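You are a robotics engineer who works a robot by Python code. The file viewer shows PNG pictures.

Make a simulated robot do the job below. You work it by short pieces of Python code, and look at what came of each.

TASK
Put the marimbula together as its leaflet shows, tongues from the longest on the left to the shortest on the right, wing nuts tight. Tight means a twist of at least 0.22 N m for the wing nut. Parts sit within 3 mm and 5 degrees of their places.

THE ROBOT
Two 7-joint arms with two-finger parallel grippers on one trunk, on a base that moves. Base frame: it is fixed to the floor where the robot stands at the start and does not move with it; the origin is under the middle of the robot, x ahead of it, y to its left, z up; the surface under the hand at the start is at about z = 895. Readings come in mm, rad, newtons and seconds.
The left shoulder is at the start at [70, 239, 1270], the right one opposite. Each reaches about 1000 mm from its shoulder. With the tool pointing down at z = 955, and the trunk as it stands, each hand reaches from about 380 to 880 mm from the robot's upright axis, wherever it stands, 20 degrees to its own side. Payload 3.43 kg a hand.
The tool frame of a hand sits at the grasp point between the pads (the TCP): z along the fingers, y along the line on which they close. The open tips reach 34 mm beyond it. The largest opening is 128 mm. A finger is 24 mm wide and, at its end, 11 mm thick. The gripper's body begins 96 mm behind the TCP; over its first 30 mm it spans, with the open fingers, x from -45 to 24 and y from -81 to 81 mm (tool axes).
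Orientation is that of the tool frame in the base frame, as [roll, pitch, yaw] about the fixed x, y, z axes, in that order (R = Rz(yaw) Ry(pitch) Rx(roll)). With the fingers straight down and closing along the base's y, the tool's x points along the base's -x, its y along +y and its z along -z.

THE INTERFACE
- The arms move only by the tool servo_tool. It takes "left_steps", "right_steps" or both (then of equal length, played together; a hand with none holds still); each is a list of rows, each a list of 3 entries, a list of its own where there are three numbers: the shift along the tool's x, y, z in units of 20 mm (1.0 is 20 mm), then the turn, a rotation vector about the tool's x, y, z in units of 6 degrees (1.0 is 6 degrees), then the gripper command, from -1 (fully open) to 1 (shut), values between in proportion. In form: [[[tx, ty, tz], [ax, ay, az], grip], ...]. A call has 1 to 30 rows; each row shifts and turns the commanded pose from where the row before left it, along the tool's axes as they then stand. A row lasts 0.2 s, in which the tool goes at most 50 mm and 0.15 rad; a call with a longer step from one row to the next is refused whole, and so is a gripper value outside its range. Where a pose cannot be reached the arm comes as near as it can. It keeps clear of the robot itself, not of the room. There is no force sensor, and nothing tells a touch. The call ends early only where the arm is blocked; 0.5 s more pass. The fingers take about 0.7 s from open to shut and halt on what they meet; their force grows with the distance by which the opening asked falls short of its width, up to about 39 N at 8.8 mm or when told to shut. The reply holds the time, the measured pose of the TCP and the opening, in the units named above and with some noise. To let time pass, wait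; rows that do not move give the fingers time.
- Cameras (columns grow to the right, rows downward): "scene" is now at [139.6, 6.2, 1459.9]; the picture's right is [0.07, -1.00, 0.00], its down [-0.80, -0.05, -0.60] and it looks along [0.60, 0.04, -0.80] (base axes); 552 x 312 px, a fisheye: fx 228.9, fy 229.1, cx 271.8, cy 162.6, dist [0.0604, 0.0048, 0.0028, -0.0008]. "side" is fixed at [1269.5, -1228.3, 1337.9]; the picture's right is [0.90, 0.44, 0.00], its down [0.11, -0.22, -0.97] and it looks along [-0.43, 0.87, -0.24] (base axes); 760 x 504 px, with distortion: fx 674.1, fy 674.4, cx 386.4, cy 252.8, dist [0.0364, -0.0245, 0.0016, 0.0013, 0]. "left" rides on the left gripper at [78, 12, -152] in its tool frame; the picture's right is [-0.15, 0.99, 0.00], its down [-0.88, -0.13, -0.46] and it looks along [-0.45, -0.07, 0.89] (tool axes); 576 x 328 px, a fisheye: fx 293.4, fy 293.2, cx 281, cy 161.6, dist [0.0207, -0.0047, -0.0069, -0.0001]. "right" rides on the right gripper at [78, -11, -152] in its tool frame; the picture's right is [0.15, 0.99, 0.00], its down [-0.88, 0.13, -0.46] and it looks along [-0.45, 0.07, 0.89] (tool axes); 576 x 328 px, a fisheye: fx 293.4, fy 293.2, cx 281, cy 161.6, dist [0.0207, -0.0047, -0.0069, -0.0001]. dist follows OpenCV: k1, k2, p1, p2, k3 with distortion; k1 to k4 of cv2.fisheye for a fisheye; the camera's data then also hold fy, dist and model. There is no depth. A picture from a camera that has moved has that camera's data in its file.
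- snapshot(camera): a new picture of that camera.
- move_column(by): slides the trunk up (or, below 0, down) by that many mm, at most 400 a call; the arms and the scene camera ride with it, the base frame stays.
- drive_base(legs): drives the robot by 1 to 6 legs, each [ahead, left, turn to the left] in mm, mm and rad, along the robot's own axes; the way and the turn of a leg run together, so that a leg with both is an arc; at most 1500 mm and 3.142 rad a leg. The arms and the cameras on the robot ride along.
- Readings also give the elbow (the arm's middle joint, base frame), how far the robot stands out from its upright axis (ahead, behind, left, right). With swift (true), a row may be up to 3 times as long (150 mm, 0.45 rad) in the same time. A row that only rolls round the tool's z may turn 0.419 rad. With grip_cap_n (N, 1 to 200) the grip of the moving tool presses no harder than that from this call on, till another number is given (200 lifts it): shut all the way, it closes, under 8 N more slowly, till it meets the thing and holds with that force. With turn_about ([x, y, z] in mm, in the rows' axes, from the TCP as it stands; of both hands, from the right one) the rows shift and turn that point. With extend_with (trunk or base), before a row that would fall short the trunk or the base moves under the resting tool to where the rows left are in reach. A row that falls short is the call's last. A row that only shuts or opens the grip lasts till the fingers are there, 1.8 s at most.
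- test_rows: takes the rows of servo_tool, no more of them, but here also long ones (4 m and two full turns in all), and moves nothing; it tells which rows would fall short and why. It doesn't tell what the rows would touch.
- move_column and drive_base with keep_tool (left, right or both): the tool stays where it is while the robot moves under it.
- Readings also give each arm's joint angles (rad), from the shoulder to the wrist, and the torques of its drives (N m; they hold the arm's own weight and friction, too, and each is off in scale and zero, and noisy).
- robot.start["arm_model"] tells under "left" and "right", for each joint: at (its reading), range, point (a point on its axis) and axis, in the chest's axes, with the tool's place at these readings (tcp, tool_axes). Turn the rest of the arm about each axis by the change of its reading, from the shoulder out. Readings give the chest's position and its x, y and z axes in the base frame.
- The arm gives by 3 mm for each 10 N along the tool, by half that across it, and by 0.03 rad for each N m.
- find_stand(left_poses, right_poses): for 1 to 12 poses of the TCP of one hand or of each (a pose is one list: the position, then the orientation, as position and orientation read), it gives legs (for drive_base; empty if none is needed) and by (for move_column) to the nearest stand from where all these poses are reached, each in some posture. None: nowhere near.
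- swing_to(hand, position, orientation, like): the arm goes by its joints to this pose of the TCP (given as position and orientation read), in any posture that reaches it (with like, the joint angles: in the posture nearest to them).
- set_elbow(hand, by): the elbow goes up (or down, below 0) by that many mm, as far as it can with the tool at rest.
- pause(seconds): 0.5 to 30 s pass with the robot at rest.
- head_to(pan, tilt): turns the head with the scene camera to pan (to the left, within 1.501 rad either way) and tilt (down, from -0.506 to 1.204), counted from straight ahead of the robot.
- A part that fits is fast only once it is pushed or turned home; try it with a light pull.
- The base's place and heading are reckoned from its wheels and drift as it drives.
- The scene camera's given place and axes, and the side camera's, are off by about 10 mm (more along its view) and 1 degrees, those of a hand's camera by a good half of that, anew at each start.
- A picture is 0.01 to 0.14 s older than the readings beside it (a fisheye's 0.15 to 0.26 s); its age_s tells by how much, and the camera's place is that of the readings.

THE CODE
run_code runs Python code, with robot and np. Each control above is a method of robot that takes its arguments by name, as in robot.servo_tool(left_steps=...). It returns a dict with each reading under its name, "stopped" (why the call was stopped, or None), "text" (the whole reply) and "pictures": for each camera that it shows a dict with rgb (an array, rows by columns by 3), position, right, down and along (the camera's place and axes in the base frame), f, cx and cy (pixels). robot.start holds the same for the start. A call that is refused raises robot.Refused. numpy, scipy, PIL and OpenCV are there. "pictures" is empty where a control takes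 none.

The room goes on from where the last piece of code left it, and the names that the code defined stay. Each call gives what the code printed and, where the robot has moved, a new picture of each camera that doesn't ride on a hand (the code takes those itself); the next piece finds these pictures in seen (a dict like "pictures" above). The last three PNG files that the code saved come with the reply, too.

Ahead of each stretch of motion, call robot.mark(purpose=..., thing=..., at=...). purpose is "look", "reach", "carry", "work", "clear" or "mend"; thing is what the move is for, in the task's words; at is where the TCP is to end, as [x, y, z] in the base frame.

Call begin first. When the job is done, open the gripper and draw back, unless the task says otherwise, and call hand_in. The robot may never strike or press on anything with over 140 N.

Request:
begin()

```text
The code runs in /workdir/runs/start0.
time_s: 0.0
left_position: [647.0, 316.4, 1228.8]
left_orientation: [-3.141, -0.002, -3.141]
left_grip_width: 128.2
left_joint angles: [1.782, 0.759, -1.368, 1.494, -1.438, 1.925, -2.368]
left_joint torques: [25.18, -3.67, 6.88, -1.12, 0.17, -0.01, 0.37]
left_elbow: [393.8, 511.8, 1345.6]
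right_position: [414.3, -152.8, 1262.0]
right_orientation: [3.139, -0.002, -3.142]
right_grip_width: 128.1
right_joint angles: [1.723, 0.581, -0.998, 2.182, -1.052, 2.007, -1.386]
right_joint torques: [23.14, -0.73, 6.52, -6.48, 0.02, -0.39, -0.23]
right_elbow: [435.2, -451.7, 1343.8]
trunk travel left (down, up): [-750.0, 190.0]
robot x, y, heading: [-1.1, 0.4, 0.004]
stands out: [704.0, 299.0, 592.0, 533.0]
chest position: [5.4, 0.6, 1269.0]
chest axes: [[1.0, 0.0, -0.0042], [0.0, 1.0, -0.0005], [0.0042, 0.0005, 1.0]]
head pan, tilt: [0.066, 0.92]
at 0 s; pictures: scene, side
```

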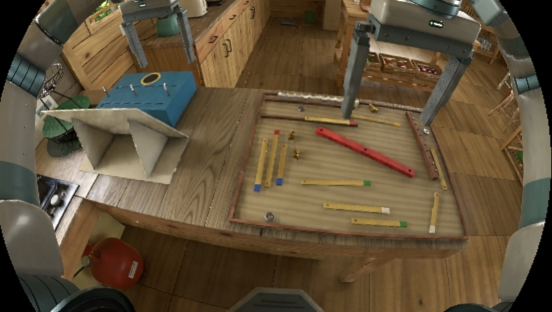

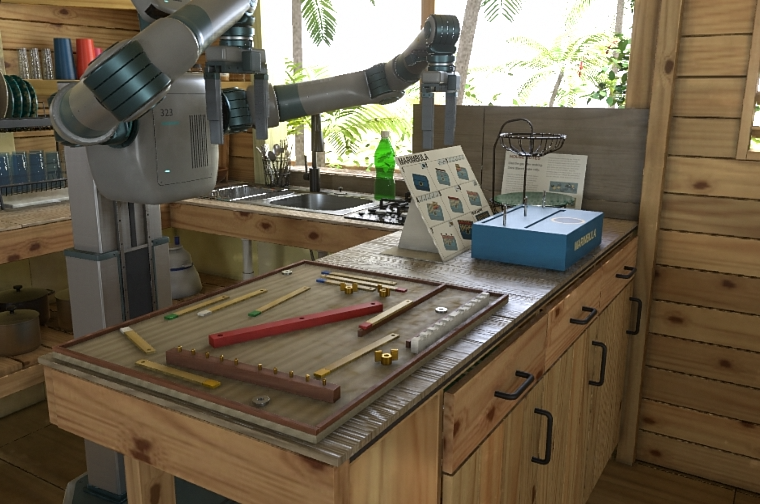

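```python
import cv2, json
from PIL import Image
print(robot.start.keys())
print(json.dumps(robot.start['arm_model'],default=str)[:3000])
P={}
for c in ['scene','side','left','right']:
    r=robot.snapshot(camera=c)
    P[c]=r['pictures'][c]
    print(c,{k:v for k,v in P[c].items() if k!='rgb'})
def save(name,img,s=1,box=None):
    if box is not None:
        img=img[box[1]:box[3],box[0]:box[2]]
    if s!=1: img=cv2.resize(img,None,fx=s,fy=s,interpolation=cv2.INTER_CUBIC)
    Image.fromarray(img).save(name)
save('a.png',P['side']['rgb'],6,(380,130,620,290))
save('b.png',P['left']['rgb'],2.5)
save('c.png',P['right']['rgb'],2.5)
```

```text
dict_keys(['stopped', 'text', 'time_s', 'left_position', 'left_orientation', 'left_grip_width', 'left_joint angles', 'left_joint torques', 'left_elbow', 'right_position', 'right_orientation', 'right_grip_width', 'right_joint angles', 'right_joint torques', 'right_elbow', 'trunk travel left (down, up)', 'robot x, y, heading', 'stands out', 'chest position', 'chest axes', 'head pan, tilt', 'pictures', 'arm_model'])
{"left": {"at": [1.78268, 0.76009, -1.36816, 1.49383, -1.43833, 1.92545, -2.36754], "range": [[-1.15192, 2.96706], [-0.40143, 2.56563], [-2.56563, 2.56563], [0.03491, 2.51327], [-2.86234, 2.86234], [-2.00713, 2.00713], [-3.00197, 3.00197]], "point": [[64.6, 162.7, 0.7], [64.6, 238.8, 0.8], [155.6, 327.4, 20.8], [388.0, 510.8, 78.6], [481.5, 464.4, 120.7], [634.6, 314.5, 201.2], [635.0, 314.5, 146.2]], "axis": [[0.0, -1.0, -0.0005], [-0.2144, -0.0005, 0.9767], [-0.708, -0.6889, -0.1558], [0.3454, -0.1454, -0.9271], [-0.6687, 0.655, -0.3518], [0.6983, 0.7158, 0.0055], [-0.0073, -0.0005, 1.0]], "slides": [false, false, false, false, false, false, false], "tcp": [636.3, 314.6, -34.8], "tool_axes": [[-1.0, -0.0009, -0.0073], [-0.001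, 1.0, 0.0005], [0.0073, 0.0005, -1.0]]}, "right": {"at": [1.72281, 0.58085, -0.9978, 2.18184, -1.05313, 2.00661, -1.38544], "range": [[-1.15192, 2.96706], [-0.40143, 2.56563], [-2.56563, 2.56563], [0.03491, 2.51327], [-2.86234, 2.86234], [-2.00713, 2.00713], [-3.00197, 3.00197]], "point": [[64.6, -163.9, 0.6], [64.6, -240.0, 0.5], [170.8, -310.6, 17.2], [430.5, -452.3, 76.0], [441.3, -357.9, 136.4], [402.4, -154.2, 233.3], [402.8, -154.1, 178.3]], "axis": [[0.0, -1.0, -0.0005], [0.1556, 0.0005, -0.9878], [0.8258, -0.5488, 0.1298], [-0.4246, -0.4536, 0.7836], [-0.1697, 0.89, 0.4232], [-0.9829, -0.1839, -0.0075], [0.0071, 0.0026, -1.0]], "slides": [false, false, false, false, false, false, false], "tcp": [404.1, -153.6, -2.7], "tool_axes": [[-1.0, 0.0004, -0.0071], [0.0004, 1.0, 0.0026], [0.0071, 0.0026, -1.0]]}}
scene {'position': array([ 139.6,    6.2, 1459.9]), 'right': array([ 6.550e-02, -9.979e-01,  2.000e-04]), 'down': array([-0.7958, -0.0523, -0.6033]), 'along': array([ 0.602 ,  0.0393, -0.7975]), 'f': 228.9, 'cx': 271.8, 'cy': 162.6, 'fy': 229.1, 'dist': array([ 0.0604,  0.0048,  0.0028, -0.0008]), 'model': 'fisheye', 'age_s': 0.209}
side {'position': array([ 1269.5, -1228.3,  1337.9]), 'right': array([0.8965, 0.443 , 0.    ]), 'down': array([ 0.1072, -0.2169, -0.9703]), 'along': array([-0.4298,  0.8699, -0.2419]), 'f': 674.1, 'cx': 386.4, 'cy': 252.8, 'fy': 674.4, 'dist': array([ 0.0364, -0.0245,  0.0016,  0.0013,  0.    ]), 'model': 'radial', 'age_s': 0.04}
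left {'position': array([ 569.2,  329.3, 1381.5]), 'right': array([ 0.1447,  0.9895, -0.0011]), 'down': array([ 0.8808, -0.1283,  0.4558]), 'along': array([ 0.4509, -0.0669, -0.8901]), 'f': 293.4, 'cx': 281.0, 'cy': 161.6, 'fy': 293.2, 'dist': array([ 0.0207, -0.0047, -0.0069, -0.0001]), 'model': 'fisheye', 'age_s': 0.217}
right {'position': array([ 338.8, -162.9, 1416.3]), 'right': array([-0.1467,  0.9892,  0.001 ]), 'down': array([0.8808, 0.1302, 0.4552]), 'along': array([ 0.4501,  0.0677, -0.8904]), 'f': 293.4, 'cx': 281.0, 'cy': 161.6, 'fy': 293.2, 'dist': array([ 0.0207, -0.0047, -0.0069, -0.0001]), 'model': 'fisheye', 'age_s': 0.227}
at 0 s; pictures: a.png, b.png, c.png
```

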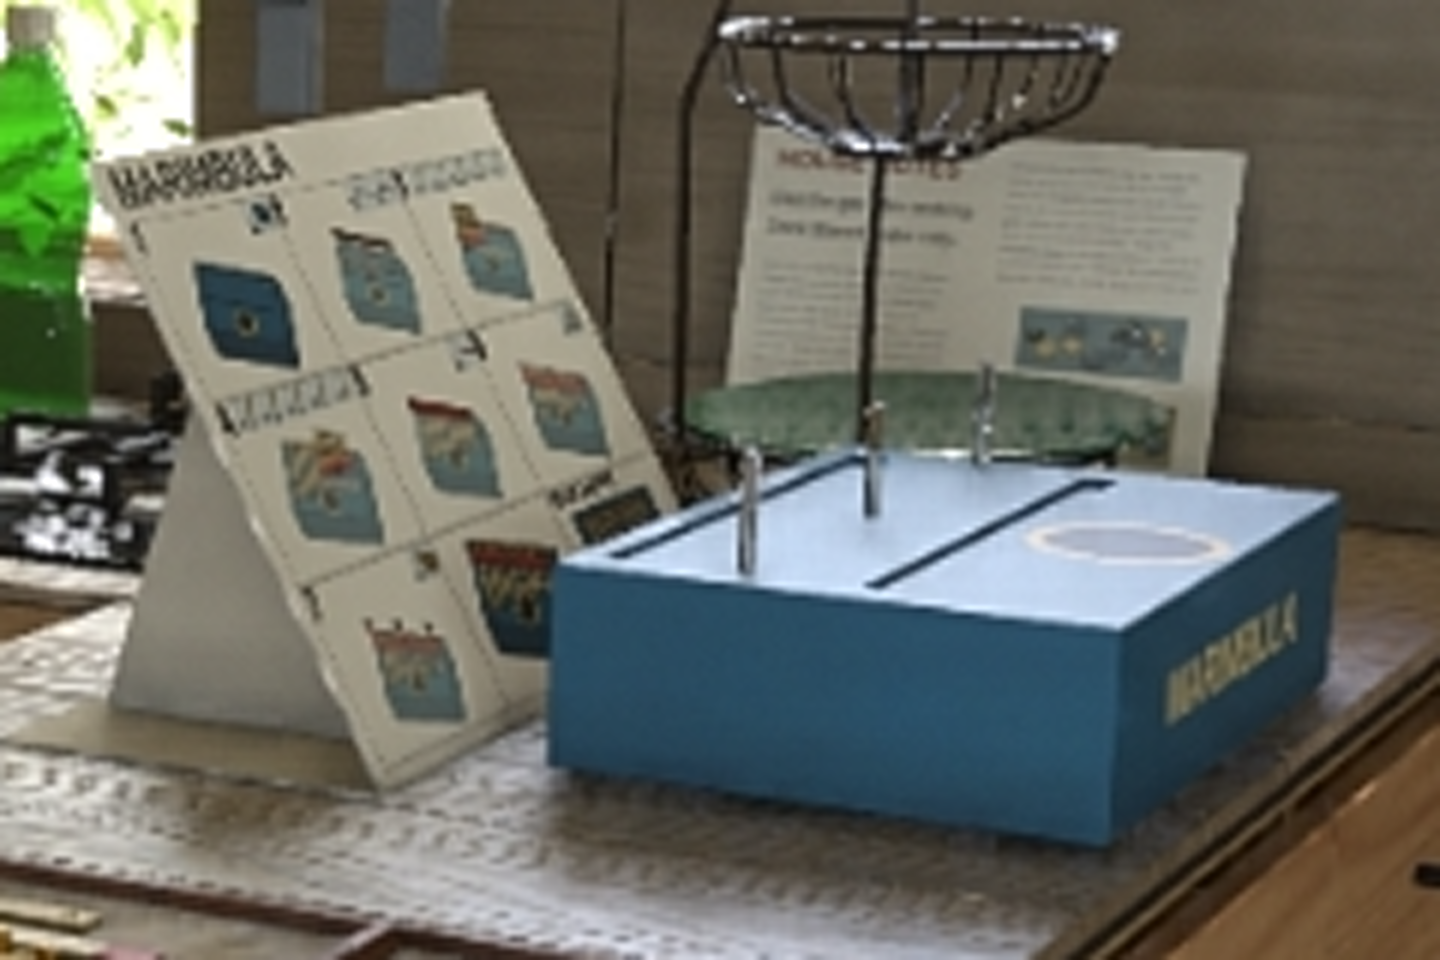

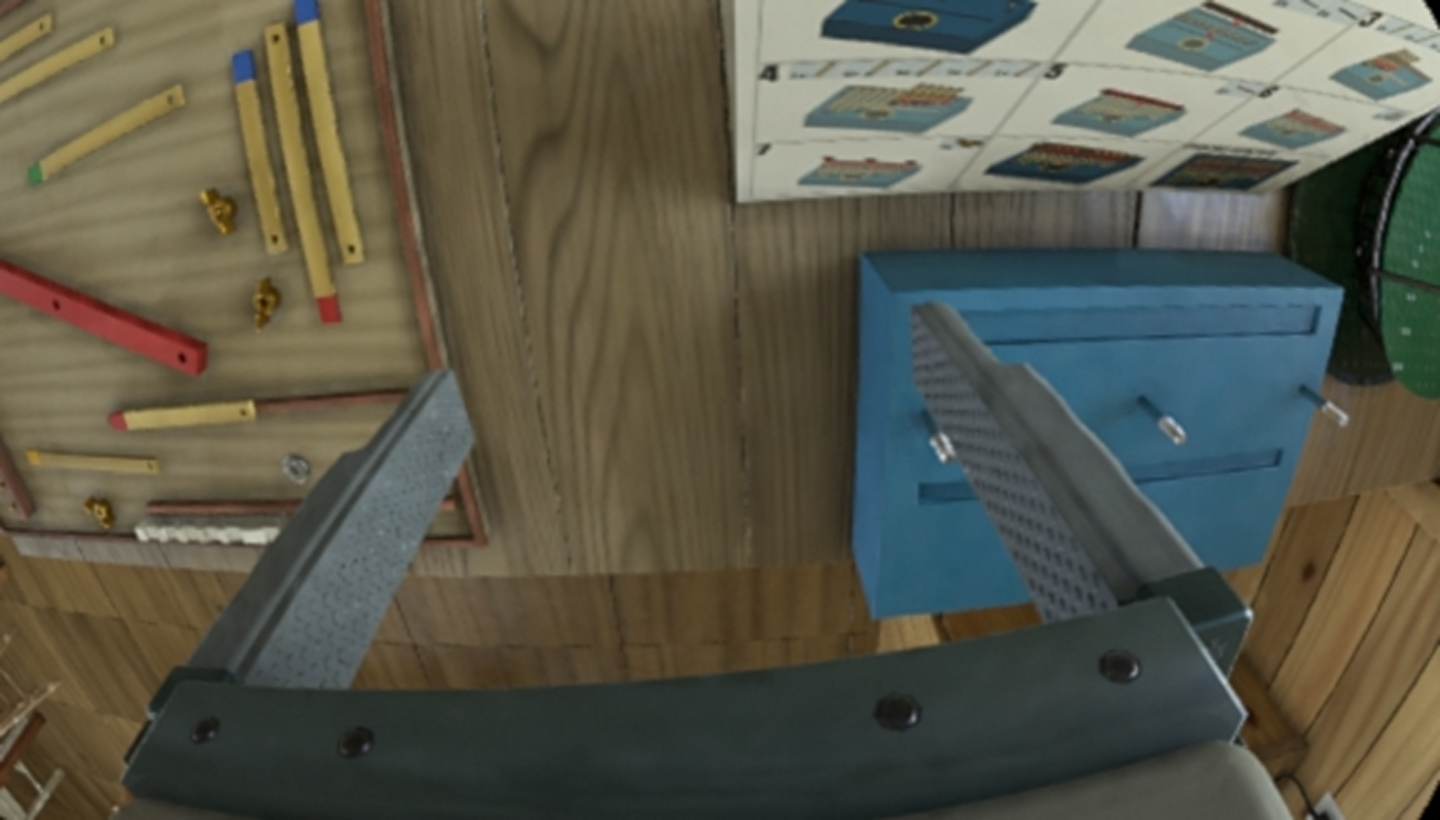

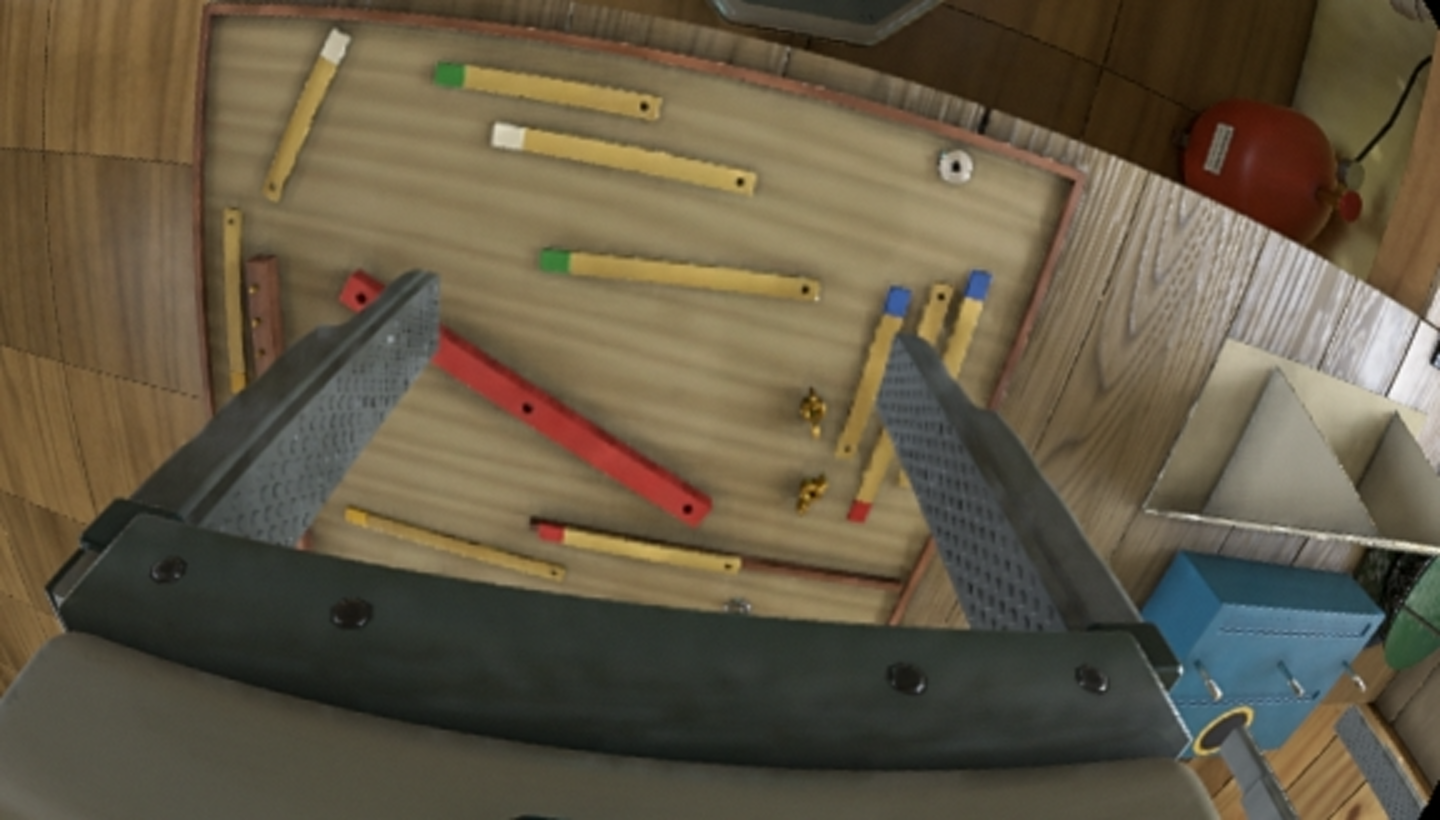

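```python
from scipy.spatial.transform import Rotation as Rot
def cam_R(p): 
    M=np.array([p['right'],p['down'],p['along']],float).T
    u,s,vt=np.linalg.svd(M); return u@vt
def proj(p,X):
    X=np.atleast_2d(np.array(X,float))
    c=(X-p['position'])@cam_R(p)
    d=p['dist']
    if p['model']=='fisheye':
        r=np.hypot(c[:,0],c[:,1])+1e-12; th=np.arctan2(r,c[:,2])
        td=th*(1+d[0]*th**2+d[1]*th**4+d[2]*th**6+d[3]*th**8)
        x=c[:,0]/r*td; y=c[:,1]/r*td
    else:
        a=c[:,0]/c[:,2]; b=c[:,1]/c[:,2]; r2=a*a+b*b
        k=1+d[0]*r2+d[1]*r2**2+d[4]*r2**3
        x=a*k+2*d[2]*a*b+d[3]*(r2+2*a*a); y=b*k+d[2]*(r2+2*b*b)+2*d[3]*a*b
    return np.stack([x*p['f']+p['cx'],y*p['fy']+p['cy']],1)
def ray(p,uv):
    uv=np.atleast_2d(np.array(uv,float))
    x=(uv[:,0]-p['cx'])/p['f']; y=(uv[:,1]-p['cy'])/p['fy']; d=p['dist']
    if p['model']=='fisheye':
        td=np.hypot(x,y)+1e-12; th=td.copy()
        for i in range(20):
            th=td/(1+d[0]*th**2+d[1]*th**4+d[2]*th**6+d[3]*th**8)
        v=np.stack([x/td*np.sin(th),y/td*np.sin(th),np.cos(th)],1)
    else:
        a=x.copy();b=y.copy()
        for i in range(20):
            r2=a*a+b*b;k=1+d[0]*r2+d[1]*r2**2+d[4]*r2**3
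            a=(x-2*d[2]*a*b-d[3]*(r2+2*a*a))/k; b=(y-d[2]*(r2+2*b*b)-2*d[3]*a*b)/k
        v=np.stack([a,b,np.ones_like(a)],1); v/=np.linalg.norm(v,axis=1)[:,None]
    return v@cam_R(p).T
def onz(p,uv,z):
    v=ray(p,uv); t=(z-p['position'][2])/v[:,2]
    return (p['position']+v*t[:,None]).squeeze()
def tri(obs):
    A=np.zeros((3,3));b=np.zeros(3)
    for p,uv in obs:
        v=ray(p,uv)[0];M=np.eye(3)-np.outer(v,v);A+=M;b+=M@p['position']
    X=np.linalg.solve(A,b)
    return X,[np.round(proj(p,X)[0]-uv,1) for p,uv in obs]
def avg(cam,n=6):
    ims=[];ps=[]
    for i in range(n):
        r=robot.snapshot(camera=cam);p=r['pictures'][cam];ims.append(p['rgb'].astype(np.float32));ps.append(p)
    p=dict(ps[-1]);p['rgb']=np.clip(np.mean(ims,0)+.5,0,255).astype(np.uint8)
    for k in ['position','right','down','along']: p[k]=np.mean([q[k] for q in ps],0)
    p['spread']=np.std([q['position'] for q in ps],0)
    return p
np.set_printoptions(precision=2,suppress=True,linewidth=160)
S0={c:avg(c,6) for c in ['scene','side','left','right']}
for c in S0: print(c,S0[c]['spread'])
save('a.png',S0['side']['rgb'],3.2,(30,240,520,470))
save('b.png',S0['scene']['rgb'],5,(215,80,480,255))
save('c.png',S0['left']['rgb'],5,(280,0,576,130))
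print(robot.snapshot(camera='left')['text'])
```

```text
scene [0. 0. 0.]
side [0. 0. 0.]
left [0. 0. 0.]
right [0. 0. 0.]
taken
at 0 s; pictures: a.png, b.png, c.png
```

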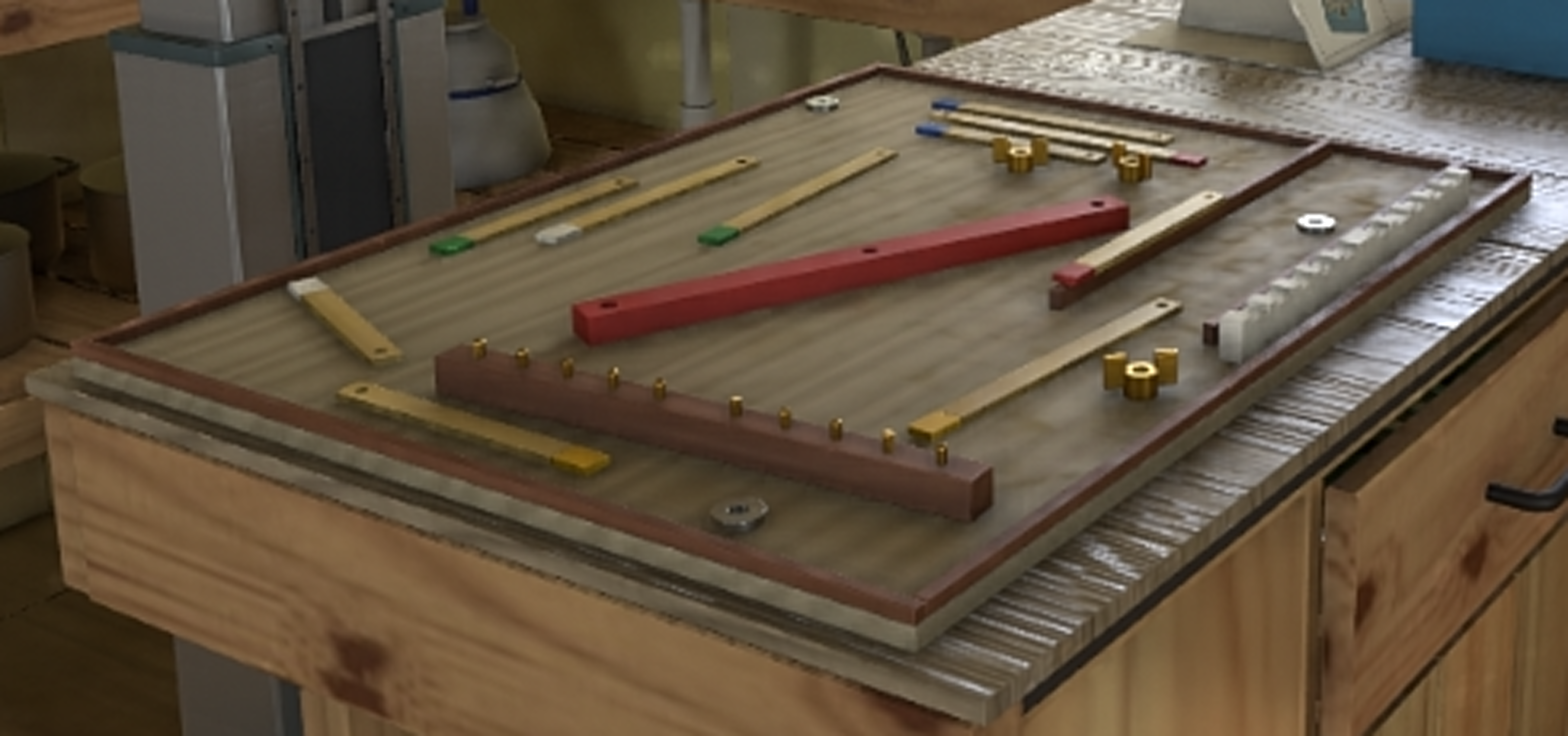

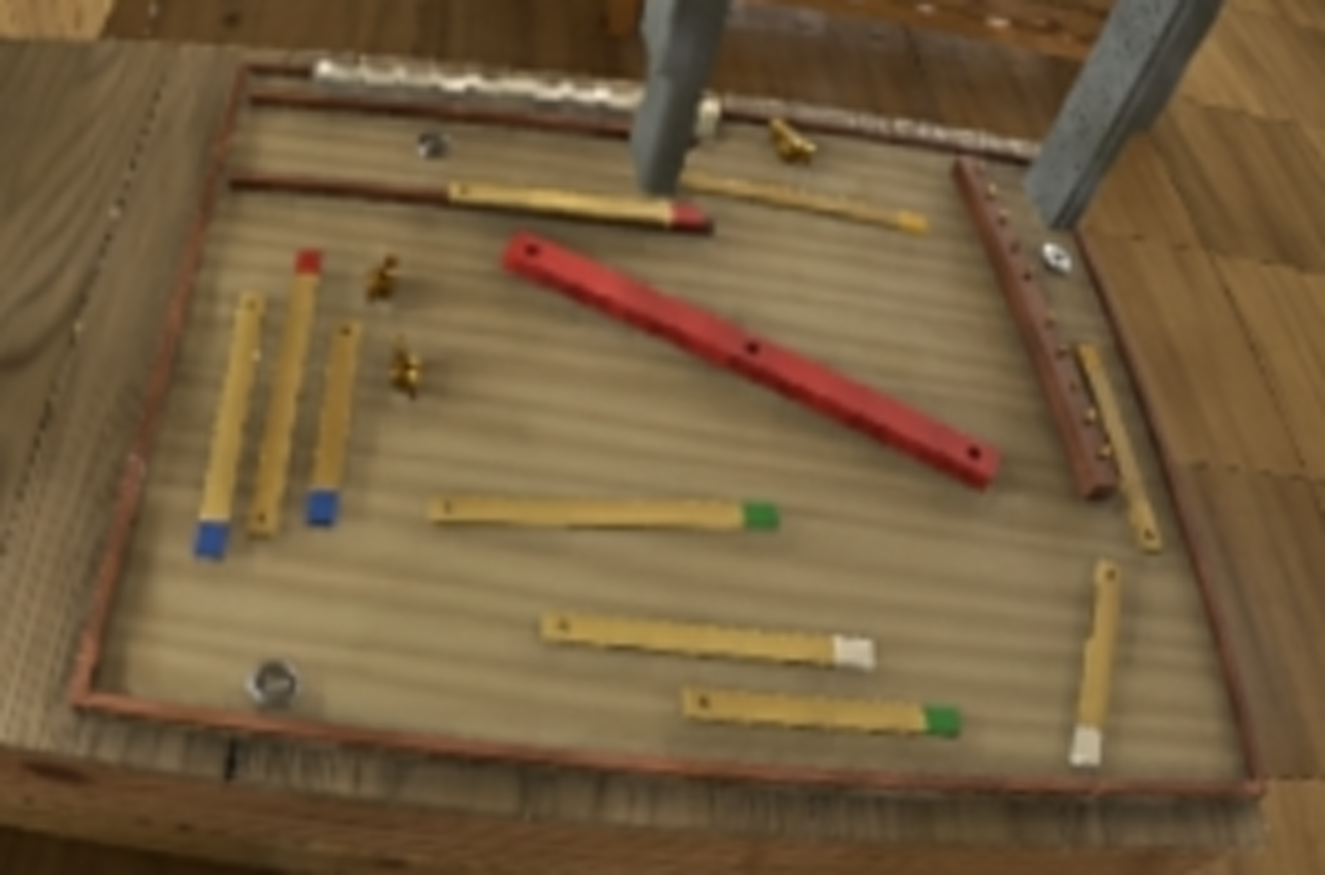

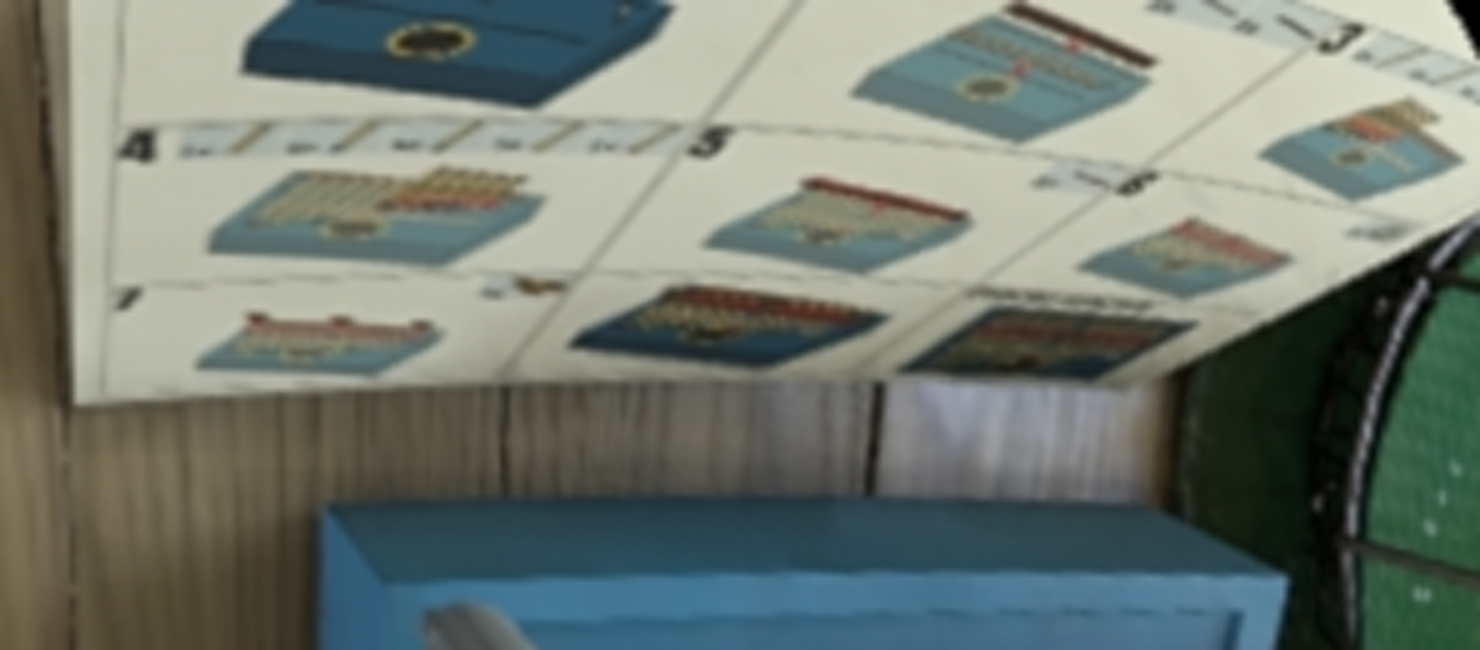

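```python
sc,sd,L0,R0=S0['scene'],S0['side'],S0['left'],S0['right']
def U(uv,s,box=(0,0)): return np.array([(uv[0]+.5)/s-.5+box[0],(uv[1]+.5)/s-.5+box[1]])
sdU=lambda u,v:U((u,v),3.2,(30,240)); scU=lambda u,v:U((u,v),5,(215,80)); hU=lambda u,v:U((u,v),2.5)
pts={
'redbar_hole_L':[(sc,scU(531,250)),(sd,sdU(1098,204)),(L0,hU(182,357)),(R0,hU(687,509))],
'redbar_hole_M':[(sc,scU(752,347)),(sd,sdU(869,250)),(L0,hU(55,304)),(R0,hU(527,408))],
'redbar_hole_R':[(sc,scU(974,452)),(sd,sdU(608,305)),(R0,hU(361,298))],
'washer1':[(sc,scU(273,682)),(sd,sdU(821,102)),(R0,hU(955,166))],
'washer2':[(sc,scU(431,143)),(sd,sdU(1316,222)),(L0,hU(296,467))],
'greenhole':[(sc,scU(447,507)),(sd,sdU(878,153)),(L0,hU(173,96)),(R0,hU(805,289))],
'redT_hole':[(sc,scU(464,189)),(sd,sdU(1208,196)),(L0,hU(243,409)),(R0,hU(727,565))],
}
for k,o in pts.items():
    X,e=tri(o);print(k,X,e)
sdV=lambda u,v:U((u,v),6,(380,130))
for k,o in {'stud1':[(sd,sdV(750,452)),(L0,hU(944,455))],'stud2':[(sd,sdV(876,403)),(L0,hU(1178,436))],'stud3':[(sd,sdV(987,368)),(L0,hU(1341,417))],
 'boxc1':[(sd,sdV(554,562)),(L0,hU(892,293))],'boxc2':[(sd,sdV(1122,630)),(L0,hU(874,617))],'leafbl':[(sd,sdV(383,790)),(L0,hU(737,203))],
 'leaftl':[(sd,sdV(92,162)),(R0,hU(1146,511))]}.items():
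    X,e=tri(o);print(k,X,e)
def topdown(p,z,x0,x1,y0,y1,s=2):
    xs=np.arange(x1,x0,-1/s);ys=np.arange(y1,y0,-1/s)
    Y,X=np.meshgrid(ys,xs);uv=proj(p,np.stack([X.ravel(),Y.ravel(),np.full(X.size,z)],1)).astype(np.float32)
    return cv2.remap(p['rgb'],uv[:,0].reshape(X.shape),uv[:,1].reshape(X.shape),cv2.INTER_CUBIC)
def grid(img,x0,x1,y0,y1,s,step=50):
    img=img.copy()
    for x in np.arange(np.ceil(x0/step)*step,x1,step):
        r=int(round((x1-x)*s));cv2.line(img,(0,r),(12,r),(255,255,255),1);cv2.putText(img,str(int(x)),(14,r+4),0,.45,(255,255,255),1)
        for y in np.arange(np.ceil(y0/step)*step,y1,step):
            cv2.drawMarker(img,(int(round((y1-y)*s)),r),(0,255,255),cv2.MARKER_CROSS,5,1)
    for y in np.arange(np.ceil(y0/step)*step,y1,step):
        c=int(round((y1-y)*s));cv2.line(img,(c,0),(c,12),(255,255,255),1);cv2.putText(img,str(int(y)),(c-14,26),0,.45,(255,255,255),1)
    return img
B=(280,900,-520,200)
save('a.png',grid(topdown(sc,908,*B,s=1.8),*B,1.8))
save('b.png',grid(topdown(R0,908,*B,s=1.8),*B,1.8))
B=(300,950,0,750)
save('c.png',grid(topdown(L0,975,*B,s=1.6),*B,1.6))
```

```text
redbar_hole_L [ 693.52 -121.78  921.82] [array([-0.4,  0.5]), array([0.1, 1.9]), array([-2. , -1.6]), array([0.8, 3.1])]
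redbar_hole_M [ 616.88 -259.19  923.87] [array([-1.4,  0.4]), array([-0.7,  2.1]), array([-2.2, -1.1]), array([-0.1,  3. ])]
redbar_hole_R [ 538.16 -394.51  928.82] [array([-1.7,  0.3]), array([-3.1, -0.3]), array([-1.1,  2. ])]
washer1 [382.45  27.91 911.45] [array([ 0.3, -0.7]), array([-1.9,  1.1]), array([2. , 1.5])]
washer2 [813.36 -56.81 912.36] [array([-0.4,  0.2]), array([1.8, 0.1]), array([-1.7, -0.8])]
greenhole [494.81 -61.41 909.57] [array([-0.5,  0.1]), array([-0.1,  2.3]), array([-2.7, -1.2]), array([1.5, 2.5])]
redT_hole [748.11 -78.46 922.54] [array([-0.3,  0.9]), array([0.6, 1.7]), array([-2.2, -1.4]), array([1. , 3.1])]
stud1 [ 788.62  431.01 1041.61] [array([ 1. , -0.7]), array([-1., -2.])]
stud2 [ 801.04  587.94 1041.32] [array([ 1. , -0.9]), array([-1.1, -2.1])]
stud3 [ 813.9   746.98 1037.06] [array([ 1.1, -1.1]), array([-1.2, -2.1])]
boxc1 [708.99 415.5  989.14] [array([ 1.2, -0.5]), array([-1.2, -2.1])]
boxc2 [955.63 397.85 988.69] [array([ 1.5, -1.4]), array([-1.1, -2.4])]
leafbl [664.23 335.18 900.05] [array([ 1.6, -0.3]), array([-1.3, -2.1])]
leaftl [ 564.04  157.13 1138.45] [array([-16.6,  17.1]), array([12.1, 33.3])]
at 0 s; pictures: a.png, b.png, c.png
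```

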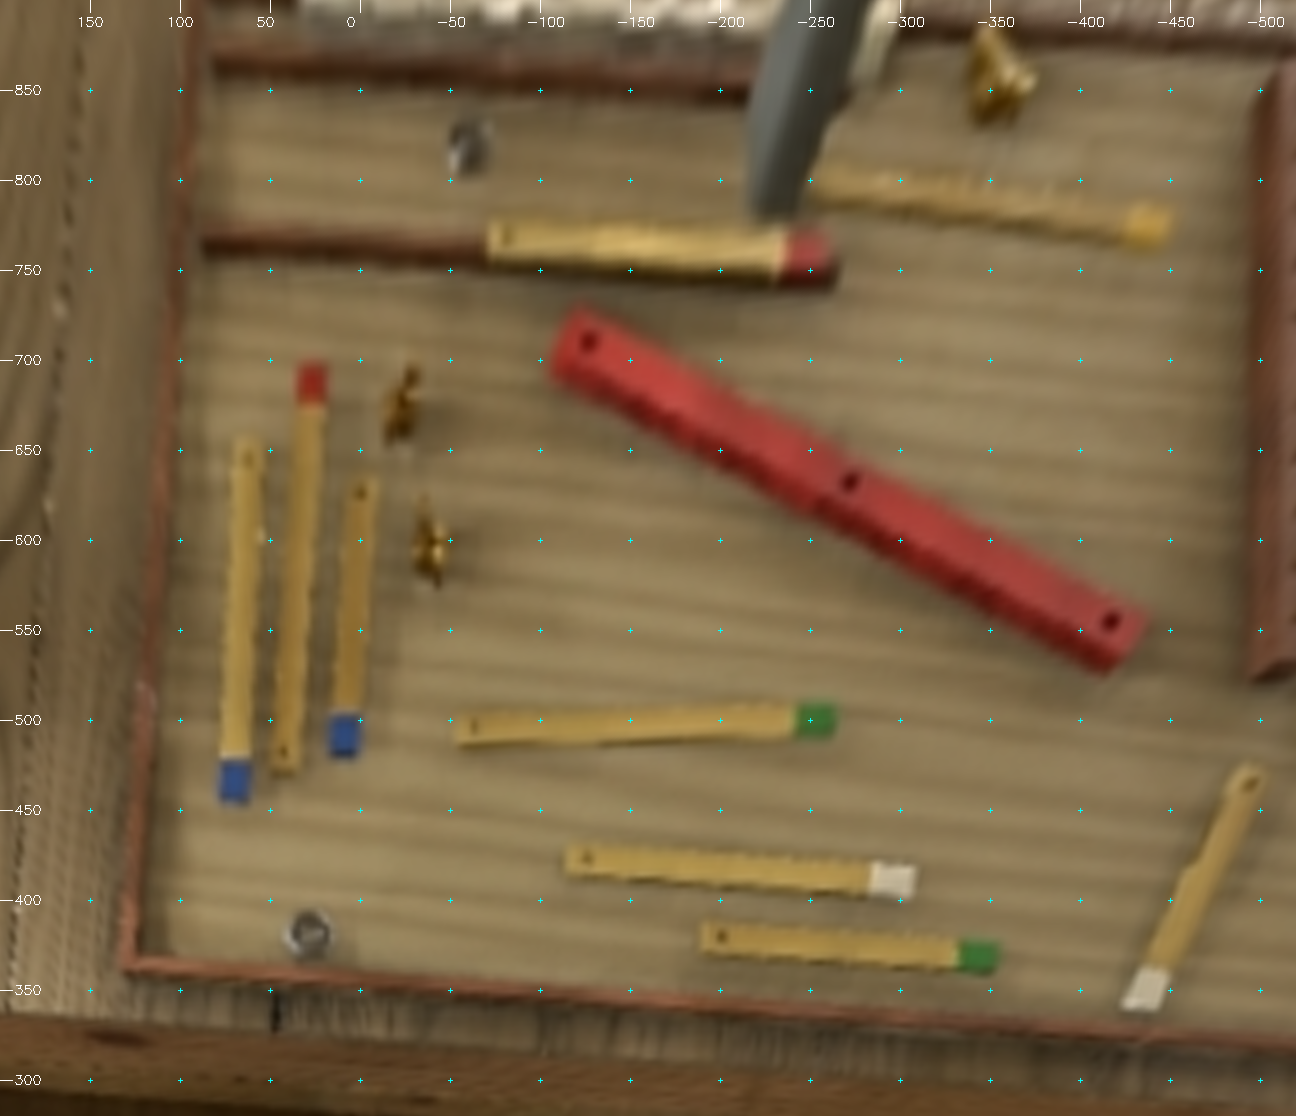

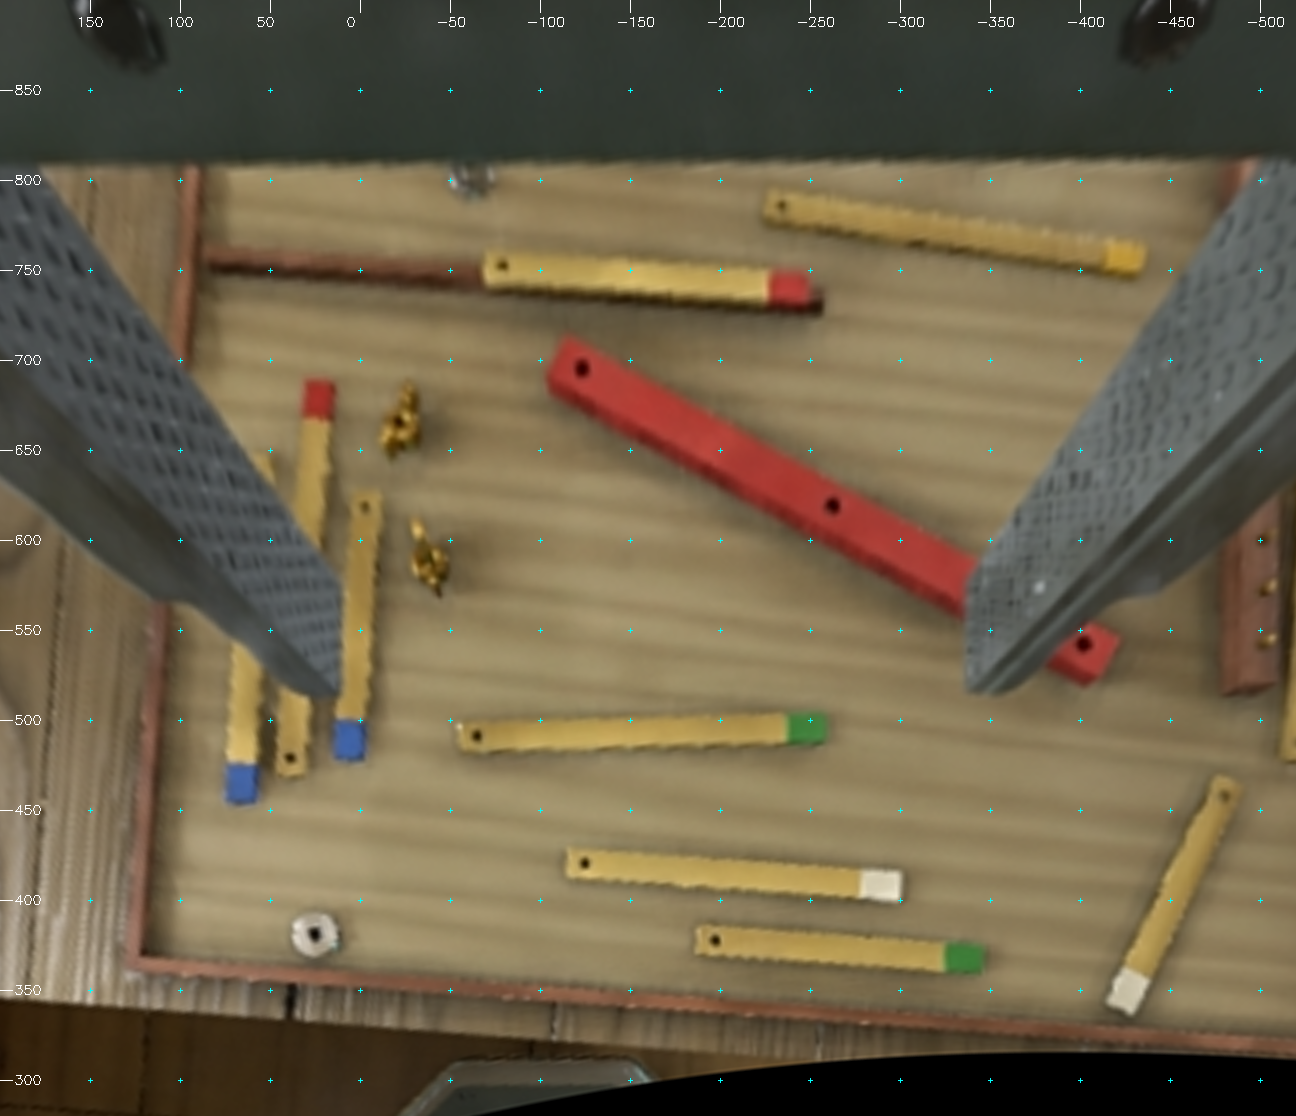

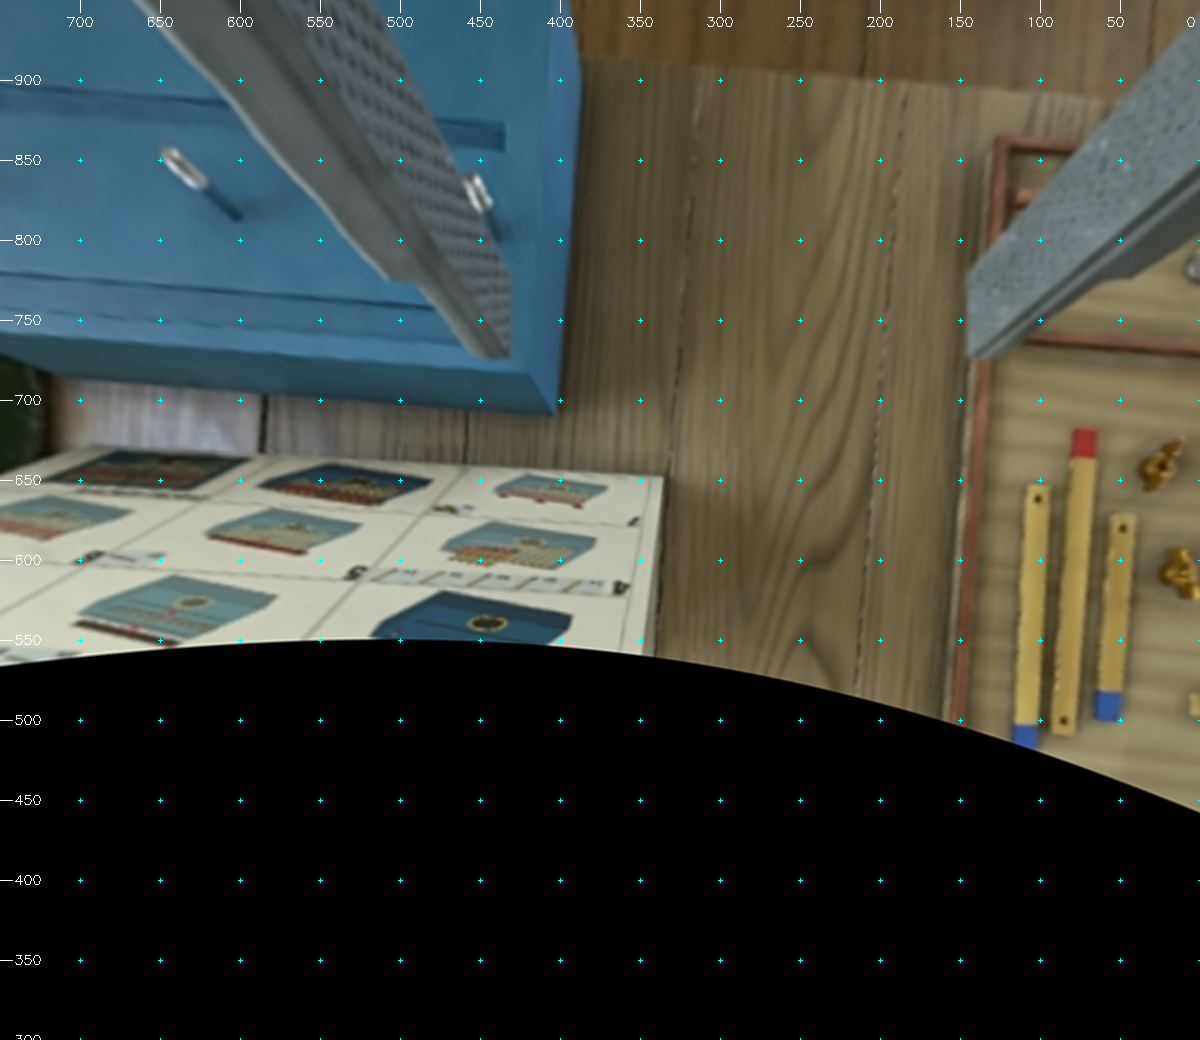

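```python
print('scene on table',onz(sc,[(82,200),(150,222),(230,240),(465,240),(200,88),(55,240),(60,185)],895))
print('floor',onz(sc,[(256,289),(300,289),(243,300),(316,300),(345,280),(118,288)],0), onz(sc,[(256,289),(300,289),(243,300),(316,300)],250))
print('side table',onz(sd,[(38,357),(340,458),(638,226),(400,232),(170,205)],895))
for k,o in {'leaftl':[(sd,sdV(92,162)),(sc,(190,137))],'leaftr':[(sd,sdV(484,91)),(sc,(43,112))],'leaftl2':[(sd,sdV(92,162)),(sc,(133,108))]}.items():
    X,e=tri(o);print(k,X,e)
save('a.png',sc['rgb'],5,(0,40,280,300))
save('b.png',sd['rgb'],2)
AM=robot.start['arm_model']
def fk(hand,q,full=False):
    m=AM[hand];T=np.eye(4);pts=[]
    for i in range(7):
        a=np.array(m['axis'][i]);a/=np.linalg.norm(a);p=np.array(m['point'][i])
        pts.append((T[:3,:3]@p+T[:3,3],T[:3,:3]@a))
        R=Rot.from_rotvec(a*(q[i]-m['at'][i])).as_matrix();Ti=np.eye(4);Ti[:3,:3]=R;Ti[:3,3]=p-R@p;T=T@Ti
    Rt=np.array(m['tool_axes']).T;u,s,vt=np.linalg.svd(Rt);Rt=u@vt
    pos=T[:3,:3]@np.array(m['tcp'])+T[:3,3];R=T[:3,:3]@Rt
    return (pos,R,pts) if full else (pos,R)
print(fk('left',robot.start['left_joint angles'],True))
print(robot.snapshot(camera='left').keys())
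```

```text
scene on table [[ 368.39  655.99  895.  ]
 [ 334.68  362.21  895.  ]
 [ 312.66  124.1   895.  ]
 [ 312.81 -565.63  895.  ]
 [ 958.7   378.91  895.  ]
 [ 214.38  699.38  895.  ]
 [ 410.84  810.    895.  ]]
floor [[ 287.14  110.6     0.  ]
 [ 302.41 -153.39    0.  ]
 [ 213.44  181.63    0.  ]
 [ 237.34 -251.12    0.  ]
 [ 359.83 -435.32    0.  ]
 [ 136.43 1026.6     0.  ]] [[ 261.88   92.72  250.  ]
 [ 274.53 -126.06  250.  ]
 [ 200.79  151.59  250.  ]
 [ 220.6  -207.06  250.  ]]
side table [[ 278.06 -536.8   895.  ]
 [ 890.14 -588.69  895.  ]
 [1048.57 1043.1   895.  ]
 [ 402.38  621.74  895.  ]
 [-583.82  672.98  895.  ]]
leaftl [ 521.52  243.52 1124.57] [array([-16.1,  17.8]), array([ -8.6, -23.1])]
leaftr [ 536.    766.6  1149.53] [array([-1. ,  2.3]), array([-1. , -2.1])]
leaftl2 [ 509.23  359.79 1156.24] [array([-0.1,  0.1]), array([-0.1, -0.1])]
(array([636.36, 313.82, -35.12]), array([[-1.  ,  0.  ,  0.01],
       [ 0.  ,  1.  ,  0.  ],
       [-0.01,  0.  , -1.  ]]), [(array([ 64.6, 162.7,   0.7]), array([ 0., -1., -0.])), (array([ 64.6, 238.8,   0.8]), array([-0.21, -0.  ,  0.98])), (array([155.71, 327.3 ,  20.76]), array([-0.71, -0.69, -0.16])), (array([388.34, 510.44,  78.45]), array([ 0.34, -0.15, -0.93])), (array([481.81, 463.91, 120.49]), array([-0.67,  0.66, -0.35])), (array([634.76, 313.81, 200.88]), array([0.7 , 0.71, 0.  ])), (array([635.14, 313.79, 145.88]), array([-0.01, -0.  ,  1.  ]))])
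dict_keys(['stopped', 'text', 'taken', 'pictures'])
at 0 s; pictures: a.png, b.png
```

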